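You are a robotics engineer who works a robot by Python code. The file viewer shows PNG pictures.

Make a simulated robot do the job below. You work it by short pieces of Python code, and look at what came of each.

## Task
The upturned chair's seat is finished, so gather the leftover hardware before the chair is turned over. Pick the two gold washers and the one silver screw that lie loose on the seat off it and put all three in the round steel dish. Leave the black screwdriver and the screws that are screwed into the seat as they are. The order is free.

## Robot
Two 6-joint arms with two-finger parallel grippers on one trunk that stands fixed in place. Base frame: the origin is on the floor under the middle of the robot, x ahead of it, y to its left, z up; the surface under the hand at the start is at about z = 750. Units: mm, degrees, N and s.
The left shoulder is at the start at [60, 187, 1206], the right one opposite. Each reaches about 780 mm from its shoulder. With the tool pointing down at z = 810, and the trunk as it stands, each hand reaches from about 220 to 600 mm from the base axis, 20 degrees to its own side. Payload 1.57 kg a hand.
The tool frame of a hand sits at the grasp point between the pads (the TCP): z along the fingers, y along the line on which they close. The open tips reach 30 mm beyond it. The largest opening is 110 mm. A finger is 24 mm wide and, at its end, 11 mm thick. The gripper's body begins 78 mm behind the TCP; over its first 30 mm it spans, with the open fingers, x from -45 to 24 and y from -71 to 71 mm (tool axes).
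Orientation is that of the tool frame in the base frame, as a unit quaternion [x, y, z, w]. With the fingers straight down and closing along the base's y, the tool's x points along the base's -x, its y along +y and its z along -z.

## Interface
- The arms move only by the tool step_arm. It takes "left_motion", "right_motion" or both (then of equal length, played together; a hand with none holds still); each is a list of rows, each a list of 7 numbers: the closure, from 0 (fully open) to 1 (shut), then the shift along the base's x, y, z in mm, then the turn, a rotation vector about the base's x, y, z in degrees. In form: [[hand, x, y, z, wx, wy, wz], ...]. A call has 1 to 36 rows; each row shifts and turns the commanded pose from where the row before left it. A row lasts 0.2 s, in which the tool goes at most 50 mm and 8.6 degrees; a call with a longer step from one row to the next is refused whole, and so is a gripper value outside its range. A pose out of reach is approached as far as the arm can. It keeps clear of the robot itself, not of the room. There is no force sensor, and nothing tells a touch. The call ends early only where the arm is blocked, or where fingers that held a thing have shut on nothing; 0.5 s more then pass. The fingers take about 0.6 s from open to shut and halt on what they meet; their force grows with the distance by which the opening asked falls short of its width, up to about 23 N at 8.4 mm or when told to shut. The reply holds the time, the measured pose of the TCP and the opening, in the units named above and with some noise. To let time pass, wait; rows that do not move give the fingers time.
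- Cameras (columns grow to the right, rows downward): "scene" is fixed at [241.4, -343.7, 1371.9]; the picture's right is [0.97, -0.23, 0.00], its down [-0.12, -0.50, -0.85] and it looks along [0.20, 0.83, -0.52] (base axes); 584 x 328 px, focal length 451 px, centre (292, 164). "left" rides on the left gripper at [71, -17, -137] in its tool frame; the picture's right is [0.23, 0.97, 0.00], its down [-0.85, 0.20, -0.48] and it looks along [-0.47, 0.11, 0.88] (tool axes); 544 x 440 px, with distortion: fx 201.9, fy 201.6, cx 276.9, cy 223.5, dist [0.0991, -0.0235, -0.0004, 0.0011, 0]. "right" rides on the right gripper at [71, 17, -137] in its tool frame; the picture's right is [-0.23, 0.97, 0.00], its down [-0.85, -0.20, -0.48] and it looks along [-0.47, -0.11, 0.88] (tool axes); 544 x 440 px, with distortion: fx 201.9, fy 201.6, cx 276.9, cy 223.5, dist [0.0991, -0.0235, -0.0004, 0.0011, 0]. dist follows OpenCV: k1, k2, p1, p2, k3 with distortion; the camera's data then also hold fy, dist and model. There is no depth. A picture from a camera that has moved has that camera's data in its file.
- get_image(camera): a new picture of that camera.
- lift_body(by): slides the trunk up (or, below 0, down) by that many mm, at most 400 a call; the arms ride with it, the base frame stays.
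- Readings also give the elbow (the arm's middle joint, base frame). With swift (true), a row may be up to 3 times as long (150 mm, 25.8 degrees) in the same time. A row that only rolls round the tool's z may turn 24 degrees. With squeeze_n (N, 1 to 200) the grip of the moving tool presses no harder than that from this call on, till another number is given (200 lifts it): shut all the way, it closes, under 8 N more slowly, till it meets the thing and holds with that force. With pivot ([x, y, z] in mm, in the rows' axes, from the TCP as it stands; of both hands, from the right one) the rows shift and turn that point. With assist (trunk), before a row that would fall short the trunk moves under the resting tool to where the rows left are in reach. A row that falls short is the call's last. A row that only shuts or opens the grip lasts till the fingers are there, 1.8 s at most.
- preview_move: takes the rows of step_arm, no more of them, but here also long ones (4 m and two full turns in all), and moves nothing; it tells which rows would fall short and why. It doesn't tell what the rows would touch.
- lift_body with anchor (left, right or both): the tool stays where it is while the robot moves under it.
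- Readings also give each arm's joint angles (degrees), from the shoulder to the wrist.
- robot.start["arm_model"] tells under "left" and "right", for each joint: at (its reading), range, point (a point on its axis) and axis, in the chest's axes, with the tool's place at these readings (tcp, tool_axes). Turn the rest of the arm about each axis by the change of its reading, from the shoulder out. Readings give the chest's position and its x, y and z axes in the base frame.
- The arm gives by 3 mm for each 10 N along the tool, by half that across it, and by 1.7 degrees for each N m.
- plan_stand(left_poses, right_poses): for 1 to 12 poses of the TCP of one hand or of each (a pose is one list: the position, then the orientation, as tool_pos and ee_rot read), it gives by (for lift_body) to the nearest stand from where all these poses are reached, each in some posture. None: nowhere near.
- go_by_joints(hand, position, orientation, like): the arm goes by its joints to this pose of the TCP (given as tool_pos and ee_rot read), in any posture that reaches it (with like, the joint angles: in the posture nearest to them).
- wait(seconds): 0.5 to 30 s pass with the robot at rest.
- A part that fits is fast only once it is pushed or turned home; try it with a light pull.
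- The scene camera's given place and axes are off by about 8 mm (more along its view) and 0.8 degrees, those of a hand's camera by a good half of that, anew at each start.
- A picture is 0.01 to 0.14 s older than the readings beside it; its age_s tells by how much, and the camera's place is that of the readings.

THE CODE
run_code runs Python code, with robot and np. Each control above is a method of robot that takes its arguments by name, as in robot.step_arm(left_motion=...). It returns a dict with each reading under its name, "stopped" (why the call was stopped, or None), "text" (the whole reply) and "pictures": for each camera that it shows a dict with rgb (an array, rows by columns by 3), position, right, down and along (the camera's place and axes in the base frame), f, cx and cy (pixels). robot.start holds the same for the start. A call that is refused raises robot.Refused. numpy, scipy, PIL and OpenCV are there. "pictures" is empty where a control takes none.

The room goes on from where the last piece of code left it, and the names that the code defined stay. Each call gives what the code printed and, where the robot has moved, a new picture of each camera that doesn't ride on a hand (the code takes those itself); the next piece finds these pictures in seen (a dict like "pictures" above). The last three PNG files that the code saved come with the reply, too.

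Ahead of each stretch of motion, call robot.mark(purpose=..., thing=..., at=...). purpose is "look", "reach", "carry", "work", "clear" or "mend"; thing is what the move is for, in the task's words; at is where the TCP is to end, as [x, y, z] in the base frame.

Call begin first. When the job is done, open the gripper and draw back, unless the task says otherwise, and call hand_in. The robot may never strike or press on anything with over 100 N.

Request:
begin()

```text
The code runs in /workdir/runs/start0.
time_s: 0.0
left_tool_pos: [293.3, 385.1, 1062.9]
left_ee_rot: [0.0, 1.0, -0.001, -0.001]
left_width: 110.0
left_joint angles: [40.5, 16.1, 0.0, 122.0, 0.0, 41.9, -40.5]
left_elbow: [144.2, 258.0, 1470.7]
right_tool_pos: [407.3, -4.3, 1048.5]
right_ee_rot: [0.0, 1.0, 0.0, -0.001]
right_width: 110.0
right_joint angles: [-27.8, 31.8, 0.0, 98.9, 0.0, 49.4, 27.8]
right_elbow: [219.4, -105.8, 1429.9]
trunk travel left (down, up): [-734.0, 256.0]
chest position: [0.4, 1.3, 1205.9]
chest axes: [[1.0, -0.0002, -0.0009], [0.0002, 1.0, -0.0011], [0.0009, 0.0011, 1.0]]
at 0 s; pictures: scene
```

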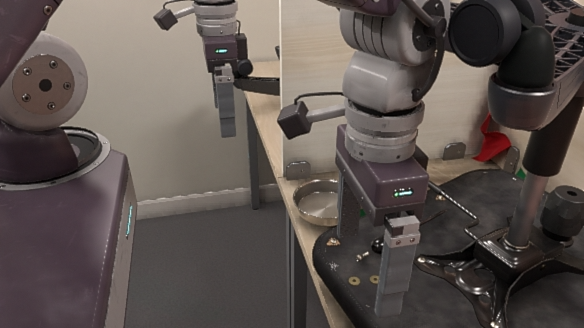

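```python
from PIL import Image
import cv2
print(robot.start.keys())
print(robot.start['arm_model'])
P={}
for c in ['scene','left','right']:
    r=robot.get_image(camera=c)
    p=r['pictures'][c]; P[c]=p
    print(c,{k:v for k,v in p.items() if k!='rgb'})
    im=Image.fromarray(p['rgb']); im=im.resize((im.width*2,im.height*2),Image.LANCZOS) if c!='scene' else im.resize((im.width*3,im.height*3),Image.LANCZOS)
    im.save(c+'.png')
print(r['text'])
```

```text
dict_keys(['stopped', 'text', 'time_s', 'left_tool_pos', 'left_ee_rot', 'left_width', 'left_joint angles', 'left_elbow', 'right_tool_pos', 'right_ee_rot', 'right_width', 'right_joint angles', 'right_elbow', 'trunk travel left (down, up)', 'chest position', 'chest axes', 'pictures', 'arm_model'])
{'left': {'at': [40.45, 16.06, 0.0, 122.04, -0.01, 41.9, -40.46], 'range': [[-129.0, 129.0], [-18.0, 155.0], [0.0, 0.0], [2.0, 147.0], [-164.0, 164.0], [-55.0, 115.0], [-172.0, 172.0]], 'point': [[59.0, 186.2, -99.4], [58.9, 186.1, 0.6], [76.9, 201.4, 83.0], [143.2, 257.9, 266.0], [203.1, 308.9, 228.6], [290.0, 383.1, 101.5], [290.1, 383.2, 31.5]], 'axis': [[-0.0009, -0.0011, 1.0], [-0.6488, 0.761, 0.0002], [0.0, 0.0, 0.0], [-0.6488, 0.761, 0.0002], [-0.5088, -0.4341, 0.7434], [-0.6487, 0.761, 0.0003], [-0.0008, -0.0011, 1.0]], 'slides': [False, False, False, False, False, False, False], 'tcp': [290.2, 383.3, -141.5], 'tool_axes': [[-1.0, 0.0002, -0.0008], [0.0002, 1.0, 0.0011], [0.0008, 0.0011, -1.0]]}, 'right': {'at': [-27.81, 31.75, 0.0, 98.9, 0.0, 49.35, 27.82], 'range': [[-129.0, 129.0], [-18.0, 155.0], [0.0, 0.0], [2.0, 147.0], [-164.0, 164.0], [-55.0, 115.0], [-172.0, 172.0]], 'point': [[59.0, -188.5, -99.8], [58.9, -188.7, 0.2], [98.7, -167.7, 73.1], [216.8, -105.5, 225.8], [290.0, -66.9, 198.8], [404.8, -6.2, 87.7],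 [404.9, -6.2, 17.7]], 'axis': [[0.0009, 0.0011, -1.0], [-0.4666, 0.8845, 0.0005], [0.0, 0.0, 0.0], [-0.4666, 0.8845, 0.0005], [0.6717, 0.3547, -0.6504], [-0.4666, 0.8845, 0.0005], [0.0009, 0.001, -1.0]], 'slides': [False, False, False, False, False, False, False], 'tcp': [405.0, -6.0, -155.3], 'tool_axes': [[-1.0, 0.0001, -0.0009], [0.0001, 1.0, 0.001], [0.0009, 0.001, -1.0]]}}
scene {'position': array([ 241.4, -343.7, 1371.9]), 'right': array([ 0.9726, -0.2326,  0.    ]), 'down': array([-0.1207, -0.5049, -0.8547]), 'along': array([ 0.1988,  0.8313, -0.5191]), 'f': 450.6, 'cx': 292.0, 'cy': 164.0, 'age_s': 0.027}
left {'position': array([ 219.8,  368.8, 1198.8]), 'right': array([-2.273e-01,  9.738e-01, -4.000e-04]), 'down': array([0.8554, 0.2   , 0.4777]), 'along': array([ 0.4654,  0.1083, -0.8785]), 'f': 201.9, 'cx': 276.9, 'cy': 223.5, 'fy': 201.6, 'dist': array([ 0.0991, -0.0235, -0.0004,  0.0011,  0.    ]), 'model': 'radial', 'age_s': 0.045}
right {'position': array([ 334.2,   15. , 1185.5]), 'right': array([ 0.227 ,  0.9739, -0.0015]), 'down': array([ 0.8562, -0.1988,  0.4768]), 'along': array([ 0.4641, -0.1094, -0.879 ]), 'f': 201.9, 'cx': 276.9, 'cy': 223.5, 'fy': 201.6, 'dist': array([ 0.0991, -0.0235, -0.0004,  0.0011,  0.    ]), 'model': 'radial', 'age_s': 0.051}
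taken
at 0 s; pictures: scene.png, left.png, right.png
```

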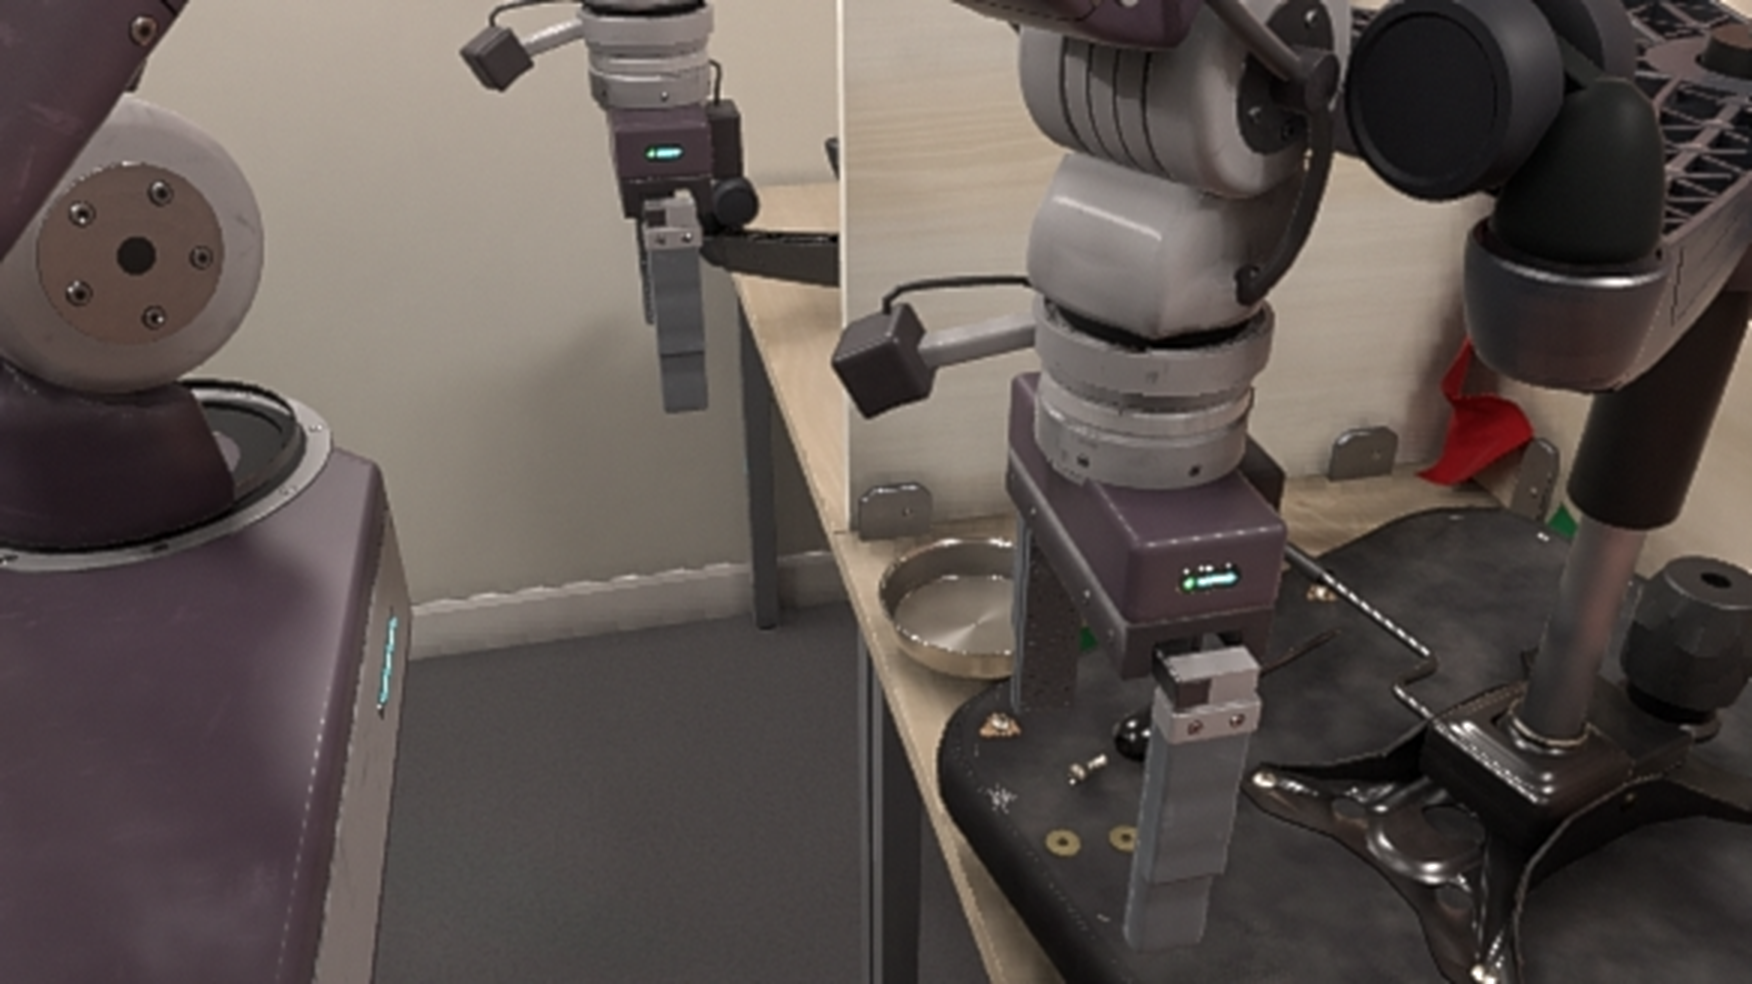

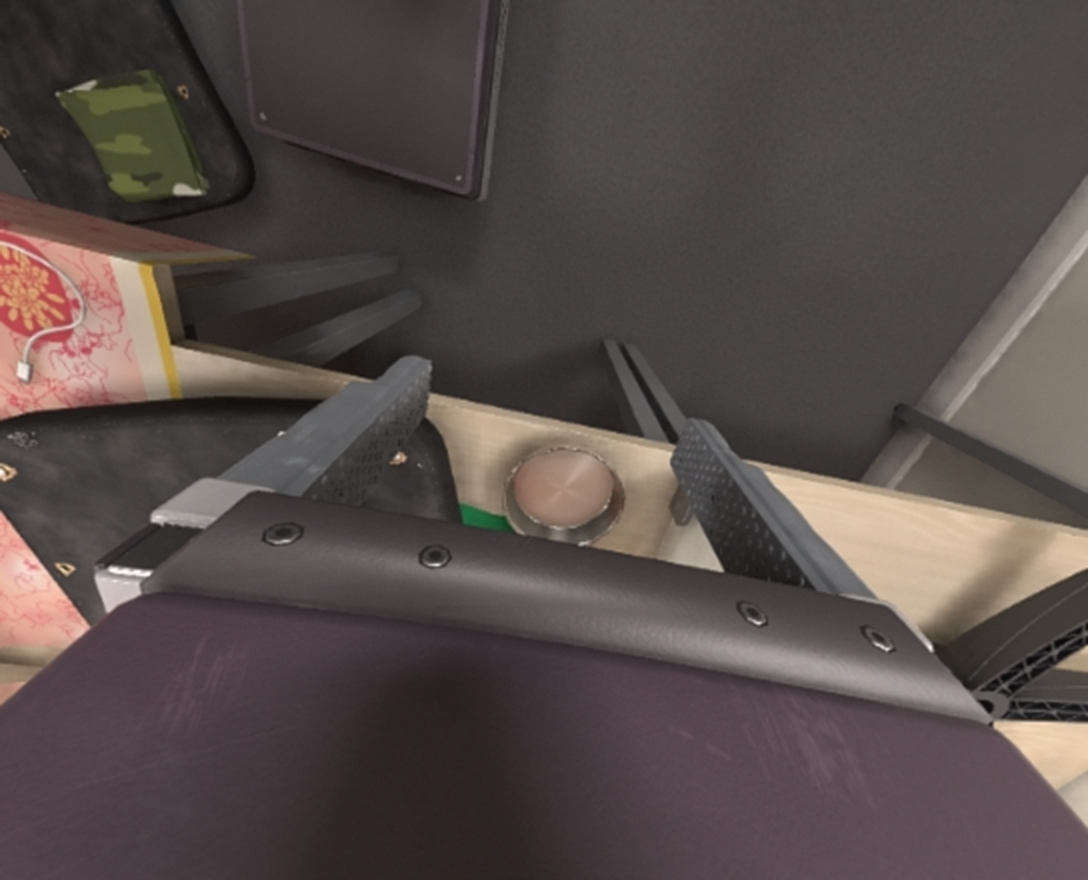

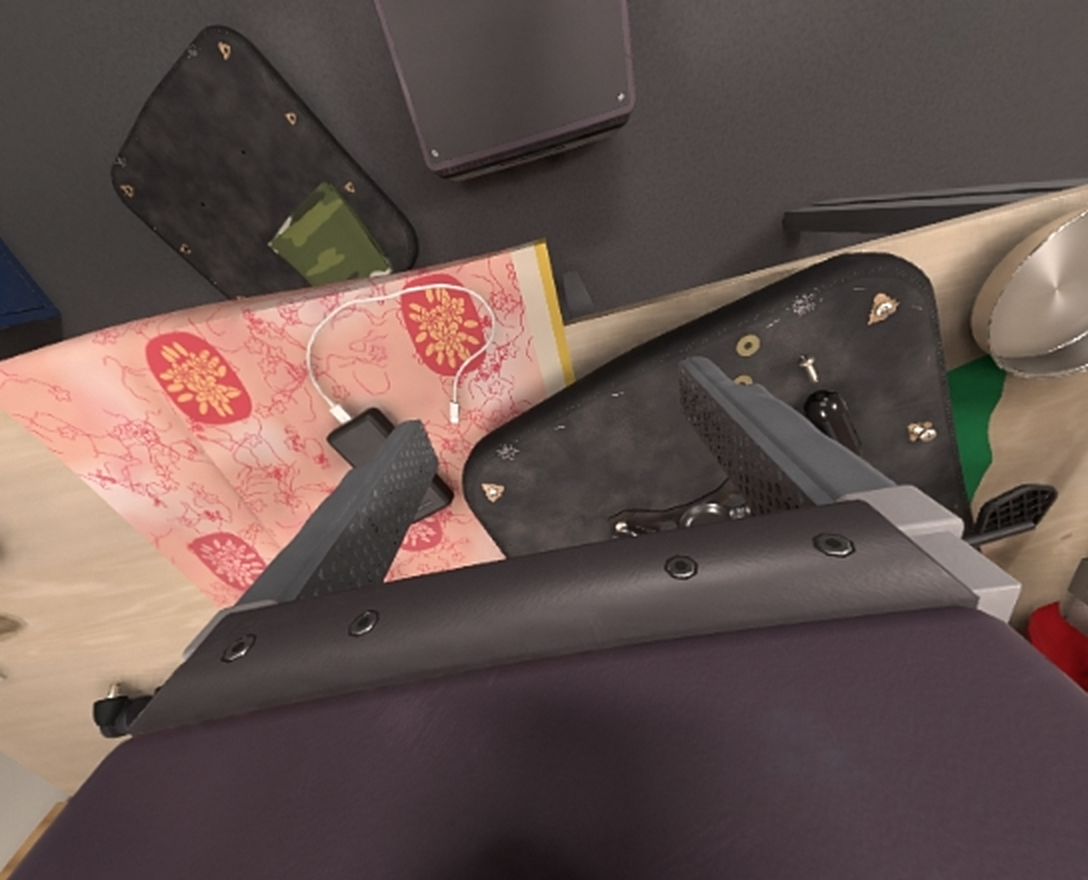

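```python
def ray(p,u,v):
    if 'dist' in p:
        K=np.array([[p['f'],0,p['cx']],[0,p['fy'],p['cy']],[0,0,1]])
        x,y=cv2.undistortPointsIter(np.array([[[u,v]]],float),K,np.array(p['dist']),None,None,(3,100,1e-9))[0,0]
    else:
        x=(u-p['cx'])/p['f']; y=(v-p['cy'])/p['f']
    d=x*p['right']+y*p['down']+p['along']
    return np.array(p['position'],float),d/np.linalg.norm(d)
def onz(p,u,v,z):
    o,d=ray(p,u,v); return o+d*(z-o[2])/d[2]
def tri(obs):
    A=np.zeros((3,3));b=np.zeros(3);R=[]
    for p,u,v in obs:
        o,d=ray(p,u,v);M=np.eye(3)-np.outer(d,d);A+=M;b+=M@o;R.append((M,o))
    X=np.linalg.solve(A,b)
    return X,[round(float(np.linalg.norm(M@(X-o))),1) for M,o in R]
def proj(p,X):
    X=np.atleast_2d(X)-p['position']
    x=X@p['right']/(X@p['along']);y=X@p['down']/(X@p['along'])
    if 'dist' in p:
        k1,k2,p1,p2,k3=p['dist'];r2=x*x+y*y;s=1+k1*r2+k2*r2**2+k3*r2**3
        x,y=x*s+2*p1*x*y+p2*(r2+2*x*x),y*s+p1*(r2+2*y*y)+2*p2*x*y
    return np.stack([p['cx']+p['f']*x,p['cy']+p.get('fy',p['f'])*y],-1)
def crop(p,box,s,name,gain=1.0):
    a=p['rgb'].astype(float)
    a=(255*np.clip(a/255*gain,0,1)).astype(np.uint8)
    im=Image.fromarray(a).crop(box);im=im.resize((im.width*s,im.height*s),Image.BICUBIC);im.save(name)
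np.set_printoptions(precision=1,suppress=True)
crop(P['scene'],(280,160,460,320),6,'a.png',1.3)
crop(P['right'],(340,90,544,260),6,'b.png',1.3)
crop(P['left'],(180,190,360,300),6,'c.png')
```

```text
at 0 s; pictures: a.png, b.png, c.png
```

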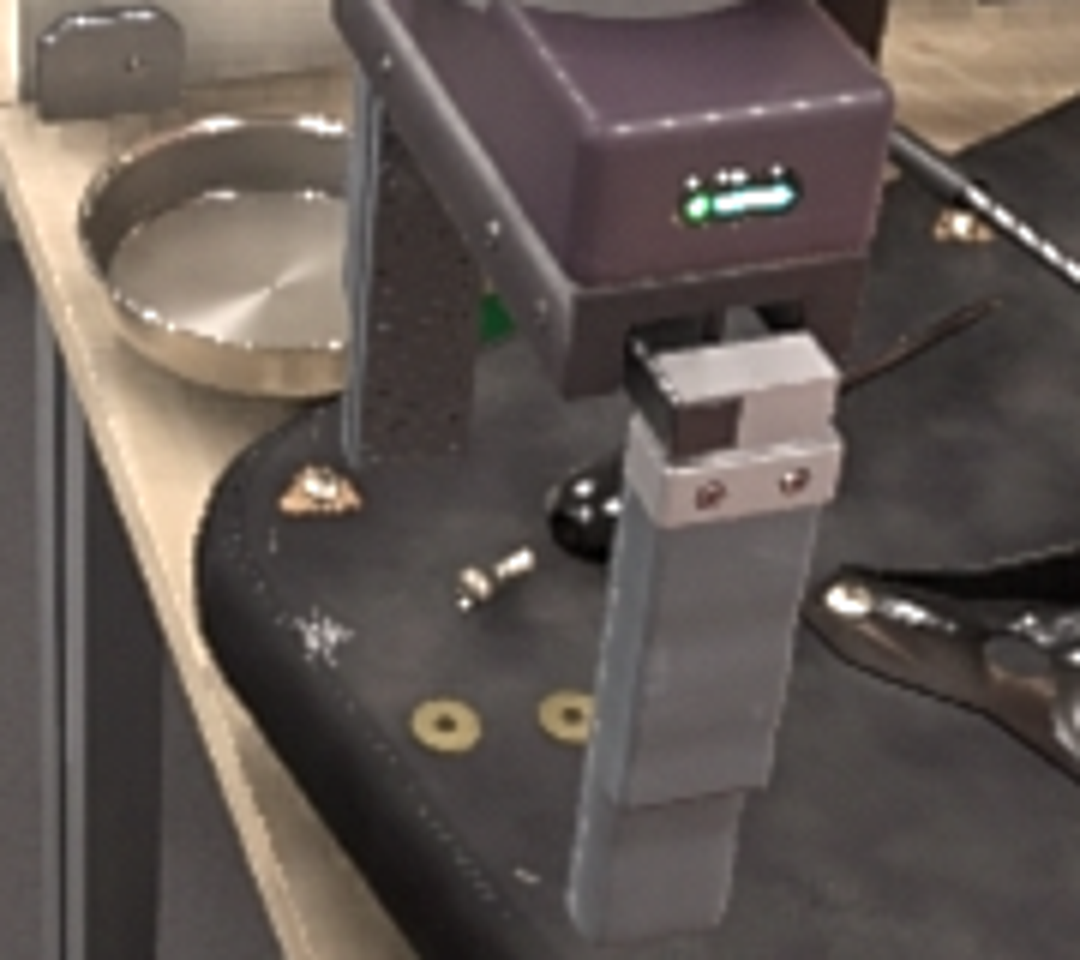

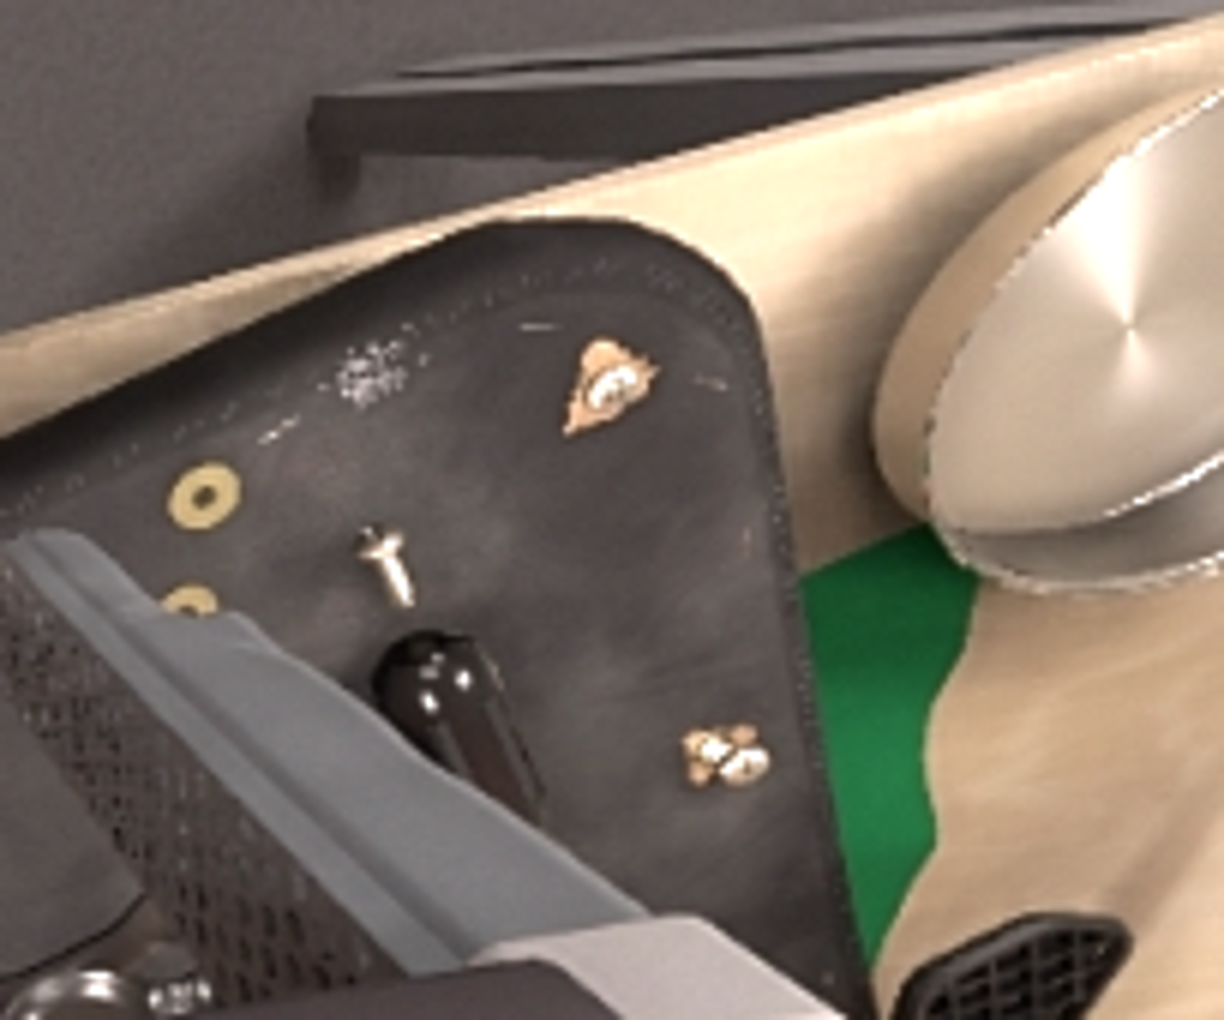

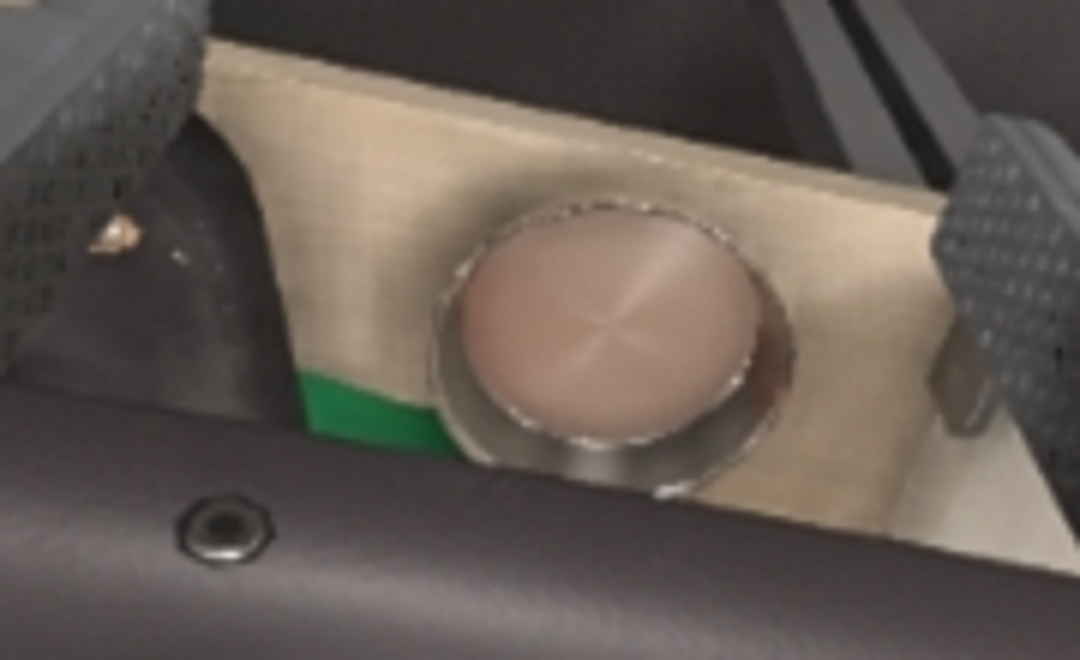

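```python
S=lambda x,y:(P['scene'],280+x/6-.5,160+y/6-.5)
Rr=lambda x,y:(P['right'],340+x/6-.5,90+y/6-.5)
L=lambda x,y:(P['left'],180+x/6-.5,190+y/6-.5)
print('w1',tri([S(446,724),Rr(204,495)]))
print('w2',tri([S(571,716),Rr(187,611)]))
print('screw head',tri([S(473,585),Rr(380,545)]))
print('screw tip',tri([S(531,557),Rr(407,603)]))
print('fixed screw',tri([S(320,485),Rr(612,387),L(120,232)]), tri([S(320,485),Rr(612,387)]),tri([Rr(612,387),L(120,232)]))
print('dish c',tri([S(272,287),Rr(1130,332),L(610,323)]),tri([Rr(1130,332),L(610,323)]),tri([S(272,287),Rr(1130,332)]))
print('handle end',tri([S(590,515),Rr(430,682)]))
print('speck',tri([S(318,637),Rr(368,375)]))
for z in (770,780,790):
  print(z,[onz(*L(x,y),z) for x,y in [(432,350),(795,360),(610,203),(670,490)]])
  print(z,[onz(*S(x,y),z) for x,y in [(80,220),(270,120),(280,347)]])
  print(z,[onz(*Rr(x,y),z) for x,y in [(925,470),(1100,590),(1130,160)]])
```

```text
w1 (array([468.1, 161.7, 813.3]), [0.8, 0.8])
w2 (array([504.1, 157.2, 812.4]), [0.3, 0.3])
screw head (array([494.7, 210.4, 815.6]), [0.2, 0.2])
screw tip (array([517.6, 221.3, 812. ]), [0.4, 0.4])
fixed screw (array([462.5, 258.7, 824. ]), [2.9, 3.2, 3.4]) (array([466.7, 271.8, 807.9]), [1.0, 1.0]) (array([460.9, 259.2, 828.4]), [2.4, 2.4])
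dish c (array([507.1, 447.7, 755.1]), [3.6, 3.7, 2.8]) (array([504.3, 446.3, 761.4]), [1.8, 1.8]) (array([521.1, 489.6, 717.4]), [1.1, 1.1])
handle end (array([536.8, 221.3, 826. ]), [1.5, 1.5])
speck (array([445.5, 206.9, 809. ]), [0.6, 0.6])
770 [array([531.6, 374.1, 770. ]), array([501. , 527.5, 770. ]), array([444.2, 431.6, 770. ]), array([583.9, 494. , 770. ])]
770 [array([440.6, 481. , 770. ]), array([532. , 531.1, 770. ]), array([492. , 387.9, 770. ])]
770 [array([529.5, 391.4, 770. ]), array([585.3, 452.8, 770. ]), array([448.7, 421.3, 770. ])]
780 [array([524.3, 374. , 780. ]), array([494.4, 523.8, 780. ]), array([438.9, 430.1, 780. ]), array([575.4, 491. , 780. ])]
780 [array([437.3, 467.3, 780. ]), array([527.1, 516.5, 780. ]), array([487.9, 375.7, 780. ])]
780 [array([524.8, 382.4, 780. ]), array([579.3, 442.3, 780. ]), array([445.9, 411.5, 780. ])]
790 [array([517. , 373.9, 790. ]), array([487.9, 520.1, 790. ]), array([433.7, 428.7, 790. ]), array([566.9, 488.1, 790. ])]
790 [array([434. , 453.6, 790. ]), array([522.3, 502. , 790. ]), array([483.7, 363.6, 790. ])]
790 [array([520.1, 373.3, 790. ]), array([573.2, 431.8, 790. ]), array([443.1, 401.7, 790. ])]
at 0 s; pictures: none, as the robot has not moved
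```

```python
S3=lambda x,y:(P['scene'],x/3-.5,y/3-.5)
R2=lambda x,y:(P['right'],x/2-.5,y/2-.5)
L2=lambda x,y:(P['left'],x/2-.5,y/2-.5)
for z in (850,870,890): print('col',onz(*S3(1550,730),z))
print('plate screws',onz(*S3(1263,780),818),onz(*S3(1483,972),818),onz(*R2(622,528),818))
for z in (1080,1110,1140,1170,1200): print('hub',onz(*S3(1730,55),z),'leg end',onz(*S3(1565,260),z),'otherleg',onz(*S3(1345,100),z))
print('caster',tri([S3(1565,260),R2(115,715)]))
for z in (750,):print('panel',onz(*S3(848,535),z),onz(*S3(1450,470),z))
crop(P['scene'],(400,0,584,160),6,'a.png',1.6)
crop(P['right'],(0,300,140,440),6,'b.png',1.3)
crop(P['left'],(400,250,544,440),5,'c.png',1.3)
```

```text
col [757.8 145.9 850. ]
col [738.  127.1 870. ]
col [718.2 108.4 890. ]
plate screws [597.8 176.8 818. ] [640.3  26.  818. ] [647.9  20.8 818. ]
hub [1268.9  680.3 1080. ] leg end [ 802.7  285.1 1080. ] otherleg [ 857.3  625.9 1080. ]
hub [1163.3  575.  1110. ] leg end [ 745.   220.5 1110. ] otherleg [ 794.   526.2 1110. ]
hub [1057.7  469.8 1140. ] leg end [ 687.3  155.9 1140. ] otherleg [ 730.7  426.6 1140. ]
hub [ 952.1  364.6 1170. ] leg end [ 629.6   91.2 1170. ] otherleg [ 667.4  326.9 1170. ]
hub [ 846.5  259.3 1200. ] leg end [ 571.9   26.6 1200. ] otherleg [ 604.1  227.3 1200. ]
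caster (array([ 430.4,  -85.9, 1196.9]), [68.5, 68.5])
panel [439.7 592.4 750. ] [997.2 570.9 750. ]
at 0 s; pictures: a.png, b.png, c.png
```

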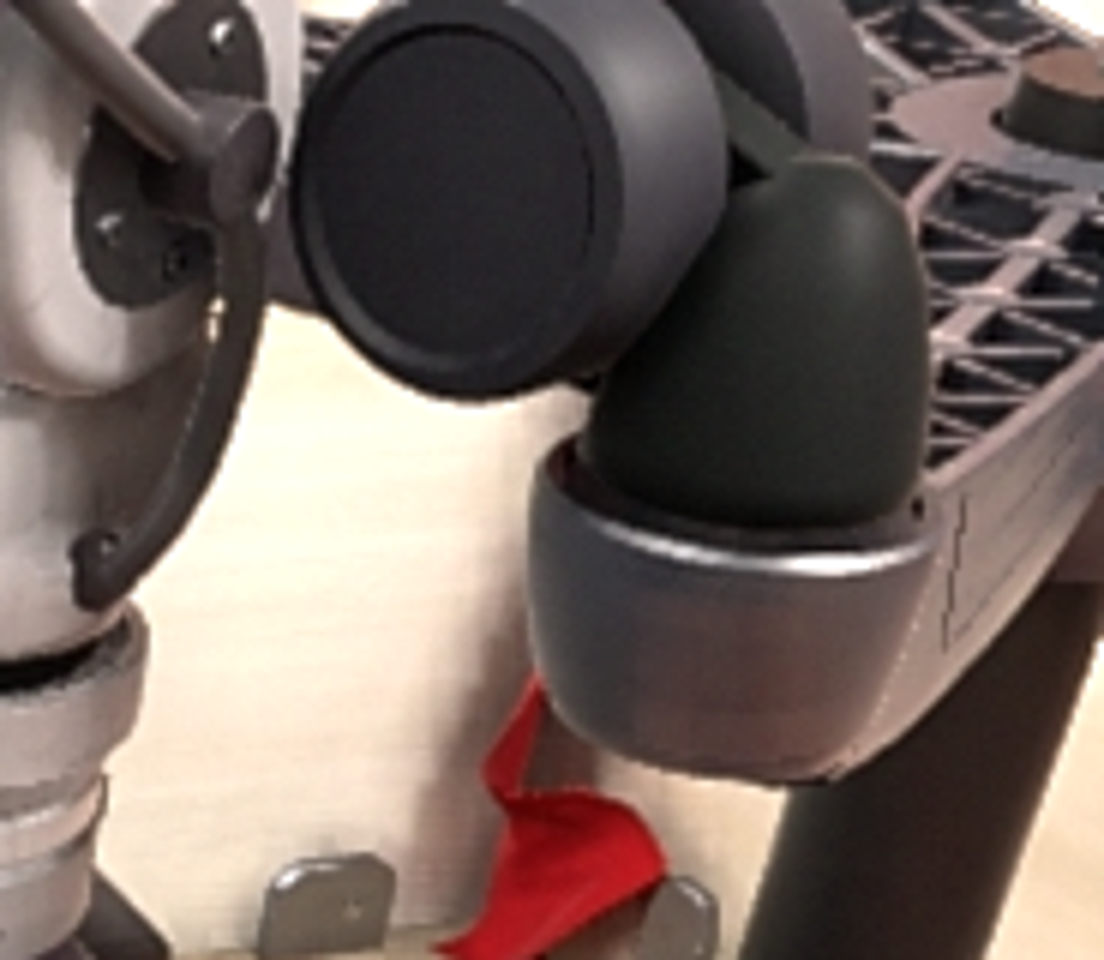

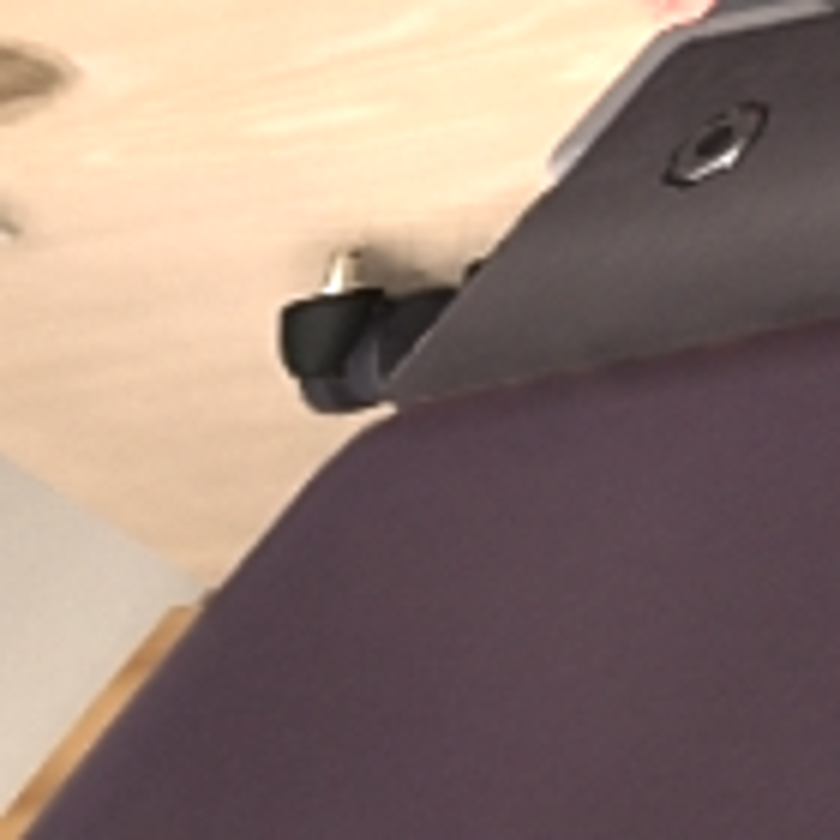

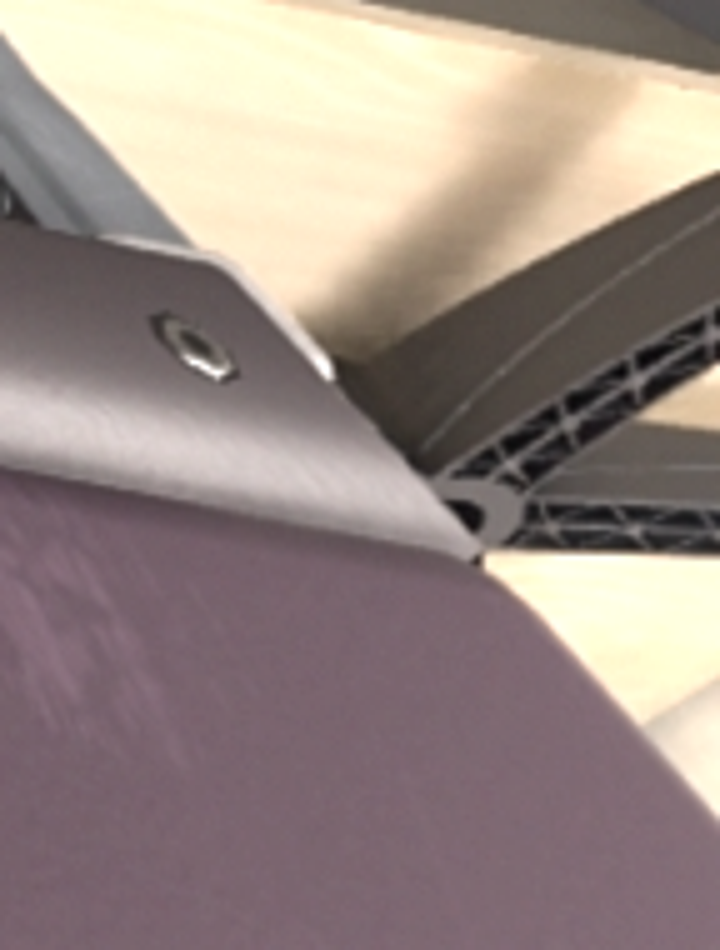

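```python
from scipy.spatial.transform import Rotation as Rot
from scipy.optimize import least_squares
AM=robot.start['arm_model']
def fk(h,q,chest):
    m=AM[h];pts=np.array(m['point'],float);ax=np.array(m['axis'],float);t=np.array(m['tcp'],float);T=np.array(m['tool_axes'],float)
    for i in range(7):
        if np.linalg.norm(ax[i])<.5: continue
        R=Rot.from_rotvec(ax[i]*np.radians(q[i]-m['at'][i]))
        o=pts[i].copy()
        if i<6:
            pts[i+1:]=R.apply(pts[i+1:]-o)+o;ax[i+1:]=R.apply(ax[i+1:])
        t=R.apply(t-o)+o;T=R.apply(T)
    return pts+chest,t+chest,T
def ik(h,X,chest):
    q0=np.array(AM[h]['at'])
    def mk(v):
        q=q0.copy();q[[0,1,3,5]]=v;return q
    def f(v):
        p,t,T=fk(h,mk(v),chest);return np.r_[t-X,200*(T[2]-[0,0,-1])]
    s=least_squares(f,q0[[0,1,3,5]]);return mk(s.x),s.cost
# vertical column fit
def zat(p,u,v,xy):
    o,d=ray(p,u,v);s=(np.array(xy)-o[:2])@d[:2]/(d[:2]@d[:2]);return o+s*d
for col in [(738,127),(718,108)]:
    print('hub',zat(*S3(1735,70),col),'hub low',zat(*S3(1690,290),col))
    for Rl in (280,300,320):
        o,d=ray(*S3(1565,255))
        ss=np.linspace(200,600,800);X=o+ss[:,None]*d;i=np.argmin(abs(np.linalg.norm(X[:,:2]-col,axis=1)-Rl));e=X[i]
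        a=np.arctan2(e[1]-col[1],e[0]-col[0]);a2=a-np.radians(72)
        e2=np.r_[col[0]+Rl*np.cos(a2),col[1]+Rl*np.sin(a2),e[2]]
        print(Rl,e,'low',zat(*S3(1550,370),e[:2])[2].round(),'dia',round(195/3/450.6*((e-o)@P['scene']['along'])*.9),e2,proj(P['scene'],e2)*3)
print('seat edge',[onz(*R2(x,y),800) for x,y in [(480,437),(570,388),(680,332),(780,285),(850,255),(925,280),(945,380)]])
print('table edge',[onz(*R2(x,y),750) for x,y in [(0,358),(300,290),(545,240),(570,322),(1080,190)]])
def segd(a,b,c,d):
    A=a+np.linspace(0,1,40)[:,None]*(b-a);B=c+np.linspace(0,1,40)[:,None]*(d-c)
    return np.linalg.norm(A[:,None]-B[None],axis=2).min()
legA=np.array([730,120,1195.]);legB=np.array([465,290,1232.])
for dz in (0,-100,-150,-200,-250):
    ch=np.array([0.4,1.3,1205.9+dz]);out=[]
    for X in [(468,161,900),(504,157,870),(500,213,870),(490,260,870),(490,300,870),(495,350,870),(500,445,850),(500,445,795)]:
        q,c=ik('left',np.array(X),ch);p,t,T=fk('left',q,ch)
        out.append((round(min(segd(p[4],p[5],legA,legB),segd(p[3],p[4],legA,legB))),round(q[3]),round(q[5]),round(c)))
    print(dz,out)
```

```text
hub [ 728.4  136.7 1228.5] hub low [ 735.6  129.5 1131.2]
280 [ 512.8  -39.1 1232. ] low 1197.0 dia 49 [ 510.3  289.9 1232. ] [[1112.4    9.9]]
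300 [ 499.3  -54.3 1239. ] low 1206.0 dia 47 [ 491.6  298.1 1239. ] [[1070.9   -6.8]]
320 [ 485.7  -69.5 1246. ] low 1215.0 dia 44 [ 473.   306.3 1246. ] [[1029.5  -23.5]]
hub [ 708.8  117.3 1234.3] hub low [ 715.7  110.4 1140.9]
280 [ 494.2  -60.  1241.6] low 1209.0 dia 46 [ 488.9  269.  1241.6] [[1088.1    0.1]]
300 [ 480.7  -75.2 1248.6] low 1218.0 dia 43 [ 470.3  277.2 1248.6] [[1044.9  -17.3]]
320 [ 467.1  -90.4 1255.6] low 1227.0 dia 41 [ 451.7  285.4 1255.6] [[1001.8  -34.7]]
seat edge [array([ 506.7, -107.7,  800. ]), array([474.4,  -2.6, 800. ]), array([444.9, 107.5, 800. ]), array([425.8, 192.2, 800. ]), array([416.4, 244.6, 800. ]), array([451.9, 304.6, 800. ]), array([549.8, 338.4, 800. ])]
table edge [array([ 336.6, -562.4,  750. ]), array([ 336.4, -242.2,  750. ]), array([344.9,   2.3, 750. ]), array([422.3,  10. , 750. ]), array([422.8, 448.5, 750. ])]
0 [(126, 94, 30, 0), (122, 80, 36, 0), (86, 81, 35, 0), (60, 83, 33, 0), (47, 80, 35, 0), (60, 72, 40, 0), (126, 44, 54, 0), (158, 27, 57, 0)]
-100 [(132, 96, 44, 0), (131, 83, 46, 0), (99, 85, 45, 0), (77, 87, 44, 0), (67, 84, 46, 0), (75, 76, 50, 0), (134, 53, 60, 0), (155, 50, 56, 0)]
-150 [(134, 93, 52, 0), (137, 82, 53, 0), (107, 84, 52, 0), (88, 85, 52, 0), (79, 82, 53, 0), (86, 74, 57, 0), (143, 52, 66, 0), (163, 53, 60, 0)]
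-200 [(134, 89, 61, 0), (140, 79, 61, 0), (115, 80, 61, 0), (99, 82, 60, 0), (92, 79, 61, 0), (99, 71, 65, 0), (156, 48, 74, 0), (176, 52, 66, 0)]
-250 [(134, 82, 71, 0), (140, 73, 71, 0), (119, 74, 70, 0), (109, 76, 69, 0), (103, 73, 70, 0), (111, 64, 74, 0), (172, 39, 84, 0), (193, 49, 73, 0)]
at 0 s; pictures: none, as the robot has not moved
```

```python
for dz in (-220,-240,-260,-280,-300):
    ch=np.array([0.4,1.3,1205.9+dz])
    print(dz,ik('right',np.array([407.3,-4.3,1048.5]),ch),ik('left',np.array([293.3,385.1,1062.9]),ch))
ch=np.array([0.4,1.3,1205.9-260])
for X in [(300,-260,930),(300,-220,900),(320,-280,950)]:
    q,c=ik('right',np.array(X),ch);p,t,T=fk('right',q,ch);print(q,p[3:],proj(P['scene'],p[3:]))
```

```text
-220 (array([-27.7,  24. ,   0. ,  60.5,   0. ,  95.6,  27.8]), np.float64(0.0043423477340088865)) (array([ 40.2,   4.6,   0. ,  84.6,  -0. ,  90.9, -40.5]), np.float64(0.002412519596042516))
-240 (array([-27.7,  25.6,   0. ,  53.1,   0. , 101.3,  27.8]), np.float64(0.004341725824055911)) (array([ 40.2,   5.4,   0. ,  79. ,  -0. ,  95.7, -40.5]), np.float64(0.002376977729013717))
-260 (array([-27.8,  28.3,   0. ,  43.8,   0. , 108. ,  27.8]), np.float64(0.00434110403468953)) (array([ 40.2,   6.6,   0. ,  72.8,  -0. , 100.7, -40.5]), np.float64(0.002327756605183498))
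-280 (array([-27.8,  33.7,   0. ,  28.8,   0. , 117.6,  27.8]), np.float64(0.004340482365873821)) (array([ 40.2,   8.3,   0. ,  65.7,  -0. , 106. , -40.5]), np.float64(0.0022624630545687273))
-300 (array([-27.8,  38.6,   0. ,  14.2,   0. , 125.9,  27.8]), np.float64(25.242233064977125)) (array([ 40.2,  10.8,   0. ,  57.4,  -0. , 111.9, -40.5]), np.float64(0.0021764749868222327))
[ 16.8  -5.6   0.  117.    0.   68.6  27.8] [[  64.3 -189.2 1233.7]
 [ 147.6 -214.4 1235.4]
 [ 300.  -260.3 1173. ]
 [ 300.  -260.3 1103. ]] [[-276.8  332. ]
 [ -50.3  341.1]
 [ 383.8  459.4]
 [ 368.7  533. ]]
[  7.7  -5.4   0.  124.    0.   61.5  27.8] [[  65.4 -188.5 1233.7]
 [ 151.2 -200.2 1224.6]
 [ 300.  -220.2 1143. ]
 [ 300.  -220.2 1073. ]] [[-271.5  329.9]
 [ -14.9  327.1]
 [ 346.7  408. ]
 [ 339.3  475.2]]
[ 19.6  -1.4   0.  108.    0.   73.5  27.8] [[  83.9 -196.5 1232.6]
 [ 165.5 -225.5 1241.6]
 [ 319.9 -280.3 1193. ]
 [ 319.9 -280.3 1123. ]] [[-224.7  339.9]
 [ -10.7  345.9]
 [ 464.3  475.4]
 [ 432.6  554.5]]
at 0 s; pictures: none, as the robot has not moved
```

```python
robot.mark(purpose='reach',thing='gold washer',at=[293,385,1063])
r=robot.lift_body(by=-260,anchor='both')
print(r['text'])
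```

```text
time_s: 4.4
left_tool_pos: [292.8, 385.1, 1063.4]
left_ee_rot: [0.0, 1.0, -0.001, -0.001]
left_width: 110.0
left_joint angles: [40.5, 6.0, 0.0, 73.1, 0.0, 100.9, -40.5]
left_elbow: [108.4, 227.8, 1224.1]
right_tool_pos: [407.2, -3.6, 1049.8]
right_ee_rot: [0.0, 1.0, 0.0, -0.001]
right_width: 110.0
right_joint angles: [-27.9, 27.9, 0.0, 43.8, 0.0, 108.4, 27.9]
right_elbow: [203.1, -112.1, 1183.5]
trunk travel left (down, up): [-474.0, 516.0]
chest position: [0.3, 0.7, 945.3]
chest axes: [[1.0, 0.0, -0.0008], [0.0, 1.0, -0.001], [0.0008, 0.001, 1.0]]
at 4 s; pictures: scene
```

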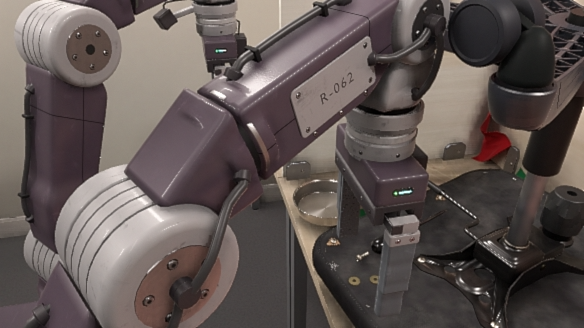

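```python
from scipy.interpolate import CubicSpline
def path_rows(pts,n,g0,g1,yaw=0.,ease=True):
    pts=np.array(pts,float)
    s=np.r_[0,np.cumsum(np.linalg.norm(np.diff(pts,axis=0),axis=1))];s/=s[-1]
    cs=CubicSpline(s,pts,bc_type='natural')
    t=np.linspace(0,1,n+1);e=0.5*t+0.5*(3*t*t-2*t**3) if ease else t
    X=cs(e);D=np.diff(X,axis=0);Y=np.diff(e)*yaw
    return [[float(g0+(g1-g0)*t[i+1]),*map(float,D[i]),0.,0.,float(Y[i])] for i in range(n)]
G=lambda w:1-w/110.
LOG=[]
def shot(c='left'):
    r=robot.get_image(camera=c);p=r['pictures'][c];p['r']={k:v for k,v in r.items() if k!='pictures'};return p
def show(p,name,s=2,gain=1.2):
    crop(p,(0,0,p['rgb'].shape[1],p['rgb'].shape[0]),s,name,gain)
lm=path_rows([[293,385,1063],[385,230,900]],9,0,G(42))
rm=path_rows([[407,-4,1049],[345,-100,985],[300,-230,900]],9,0,0)
print(robot.preview_move(left_motion=lm,right_motion=rm)['text'])
robot.mark(purpose='reach',thing='gold washer',at=[385,230,900])
r=robot.step_arm(left_motion=lm,right_motion=rm);print(r['text']);LOG.append(r)
L1=shot();S1=shot('scene');print(L1['r'])
show(L1,'a.png');show(S1,'b.png',3)
```

```text
every row is in reach
time_s: 6.9
left_tool_pos: [382.3, 232.8, 898.2]
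left_ee_rot: [-0.001, 1.0, -0.001, 0.0]
left_width: 41.9
left_joint angles: [7.7, 10.6, 0.0, 105.2, -0.1, 64.2, -7.6]
left_elbow: [145.0, 200.5, 1219.8]
right_tool_pos: [300.3, -228.2, 899.0]
right_ee_rot: [0.0, 1.0, 0.0, -0.001]
right_width: 110.0
right_joint angles: [9.8, -5.3, 0.0, 123.9, 0.0, 61.4, -9.8]
right_elbow: [66.8, -189.3, 1230.7]
left joints allow a turn about the tool's z of: [160.0, -180.0]
right joints allow a turn about the tool's z of: [180.0, -160.0]
trunk travel left (down, up): [-474.0, 516.0]
chest position: [0.4, 0.3, 946.0]
chest axes: [[1.0, 0.0, -0.0004], [0.0, 1.0, -0.0002], [0.0004, 0.0002, 1.0]]
{'stopped': None, 'text': 'taken', 'taken': ''}
at 7 s; pictures: scene, a.png, b.png
```

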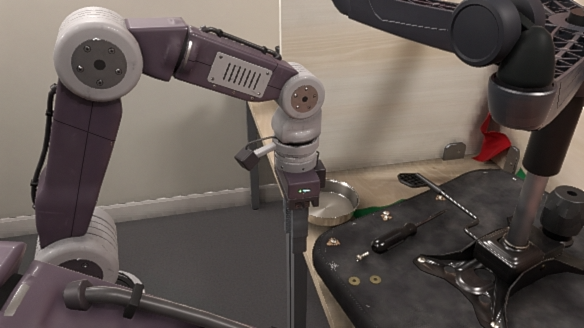

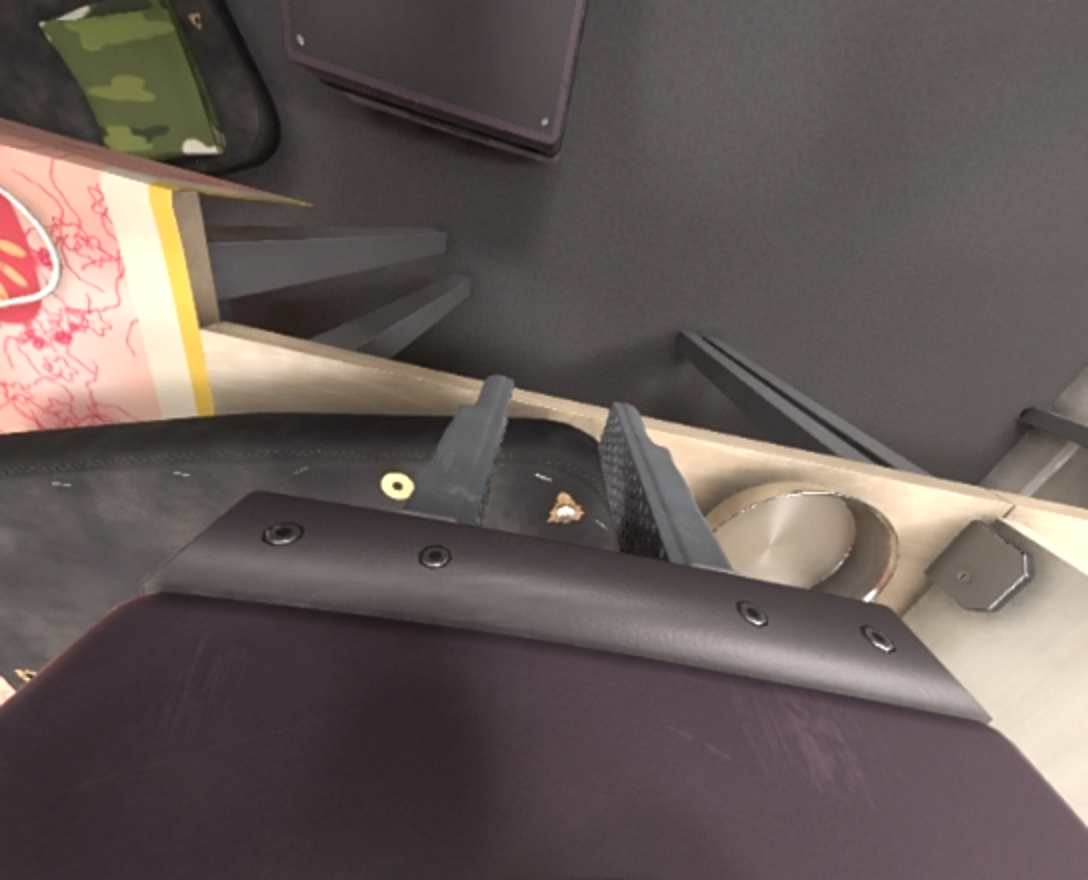

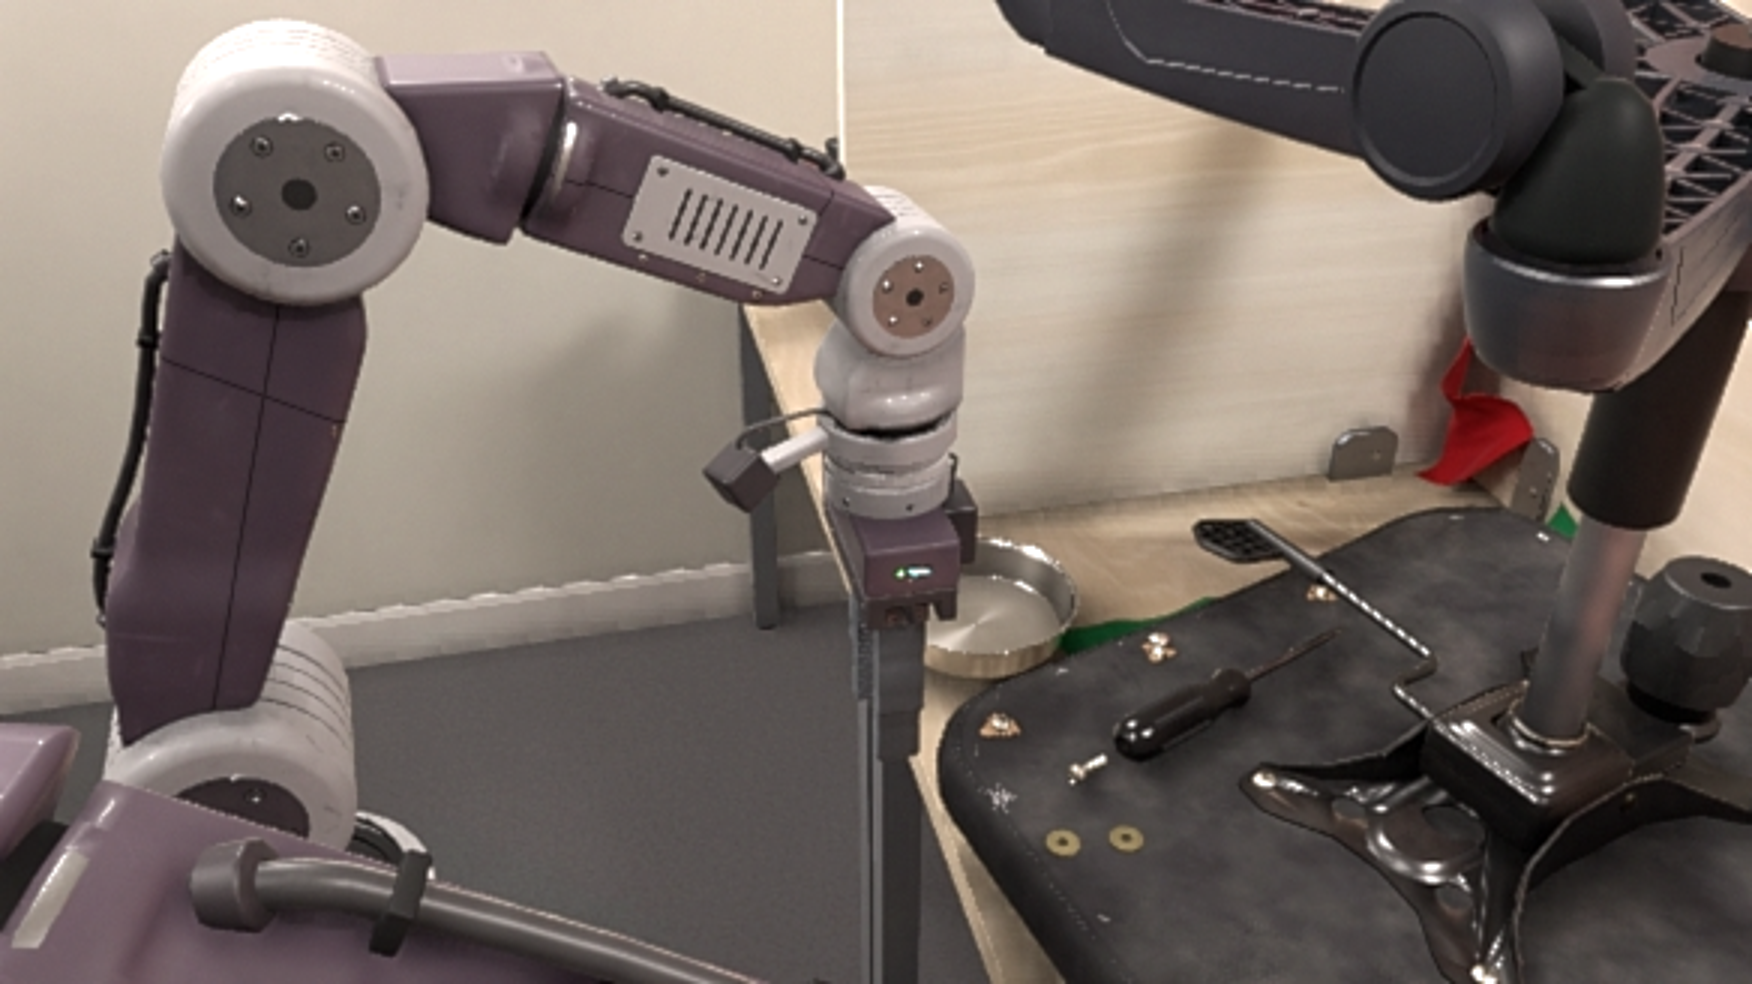

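```python
def washer_fit(p,u,v,rad=14,dbg=False):
    a=p['rgb'].astype(np.float32);u0,v0=int(u)-rad,int(v)-rad
    c=a[v0:v0+2*rad,u0:u0+2*rad];s=8
    c=cv2.resize(c,None,fx=s,fy=s,interpolation=cv2.INTER_CUBIC)
    y=(c[...,0]+c[...,1])/2-c[...,2]
    lum=(c[...,0]+c[...,1])/2
    core=y>0.6*np.percentile(y,99.5)
    th=(np.median(lum[core])+np.percentile(lum,25))/2
    m=((lum>th)&(cv2.dilate(core.astype(np.uint8),np.ones((17,17),np.uint8))>0)).astype(np.uint8)
    cs,_=cv2.findContours(m,cv2.RETR_EXTERNAL,cv2.CHAIN_APPROX_NONE)
    k=max(cs,key=cv2.contourArea)[:,0,:].astype(float)
    k=(k+.5)/s-.5+[u0,v0]
    e=cv2.fitEllipse(k.astype(np.float32))
    return e,k
def circ_on(p,k,z):
    X=np.array([onz(p,a,b,z) for a,b in k[::5]])[:,:2]
    A=np.c_[2*X,np.ones(len(X))];s=np.linalg.lstsq(A,(X**2).sum(1),rcond=None)[0]
    return s[:2],2*np.sqrt(s[2]+s[0]**2+s[1]**2)
print(L1['position'],P['left']['position'])
W1={}
for n,p,u,v,rad in [('S',S1,354,280,10),('R',P['right'],374,172,10),('L1',L1,199,243,12)]:
    e,k=washer_fit(p,u,v,rad);W1[n]=(p,*e[0]);print(n,e,circ_on(p,k,814))
import itertools
for c in itertools.combinations(W1,2): print(c,tri([W1[i] for i in c]))
print(tri(list(W1.values())))
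print('fixed',tri([(L1,566/2-.5,512/2-.5),L(120,232)]),tri([(L1,566/2-.5,512/2-.5),Rr(612,387)]),tri([(L1,566/2-.5,512/2-.5),S(320,485)]))
print('dish',tri([(L1,770/2-.5,545/2-.5),L(610,323)]))
print('legend',zat(S1,1040/3,48/3,(490,290)),zat(S1,1200/3,108/3,(560,240)),zat(S1,1350/3,155/3,(610,205)))
crop(S1,(300,200,460,310),7,'a.png',1.4)
```

```text
[ 311.4  214.3 1034.4] [ 219.8  368.8 1198.8]
S ((353.9747619628906, 280.3432922363281), (8.203717231750488, 11.471877098083496), 102.42729187011719) (array([468.7, 160.9]), np.float64(18.855253968514372))
R ((373.64788818359375, 172.29396057128906), (9.383451461791992, 12.372288703918457), 54.53682327270508) (array([467.8, 161.6]), np.float64(18.935676406525637))
L1 ((198.21041870117188, 242.5175018310547), (12.698330879211426, 16.471193313598633), 106.90351867675781) (array([479.1, 149.9]), np.float64(20.188858943854328))
('S', 'R') (array([468.9, 162.5, 812. ]), [0.6, 0.6])
('S', 'L1') (array([467.1, 152.9, 825. ]), [2.8, 2.8])
('R', 'L1') (array([462.2, 155. , 833.5]), [1.7, 1.7])
(array([465.3, 154.2, 826.2]), [3.4, 3.3, 3.5])
fixed (array([465.8, 258.7, 825.7]), [0.3, 0.3]) (array([458. , 255.6, 834.1]), [1.9, 1.9]) (array([464.5, 257.9, 823.3]), [3.0, 3.0])
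dish (array([502.9, 446. , 766.7]), [0.0, 0.0])
legend [ 476.4  295.  1214.8] [ 542.1  249.1 1193.7] [ 602.   210.2 1178.3]
at 7 s; pictures: a.png
```

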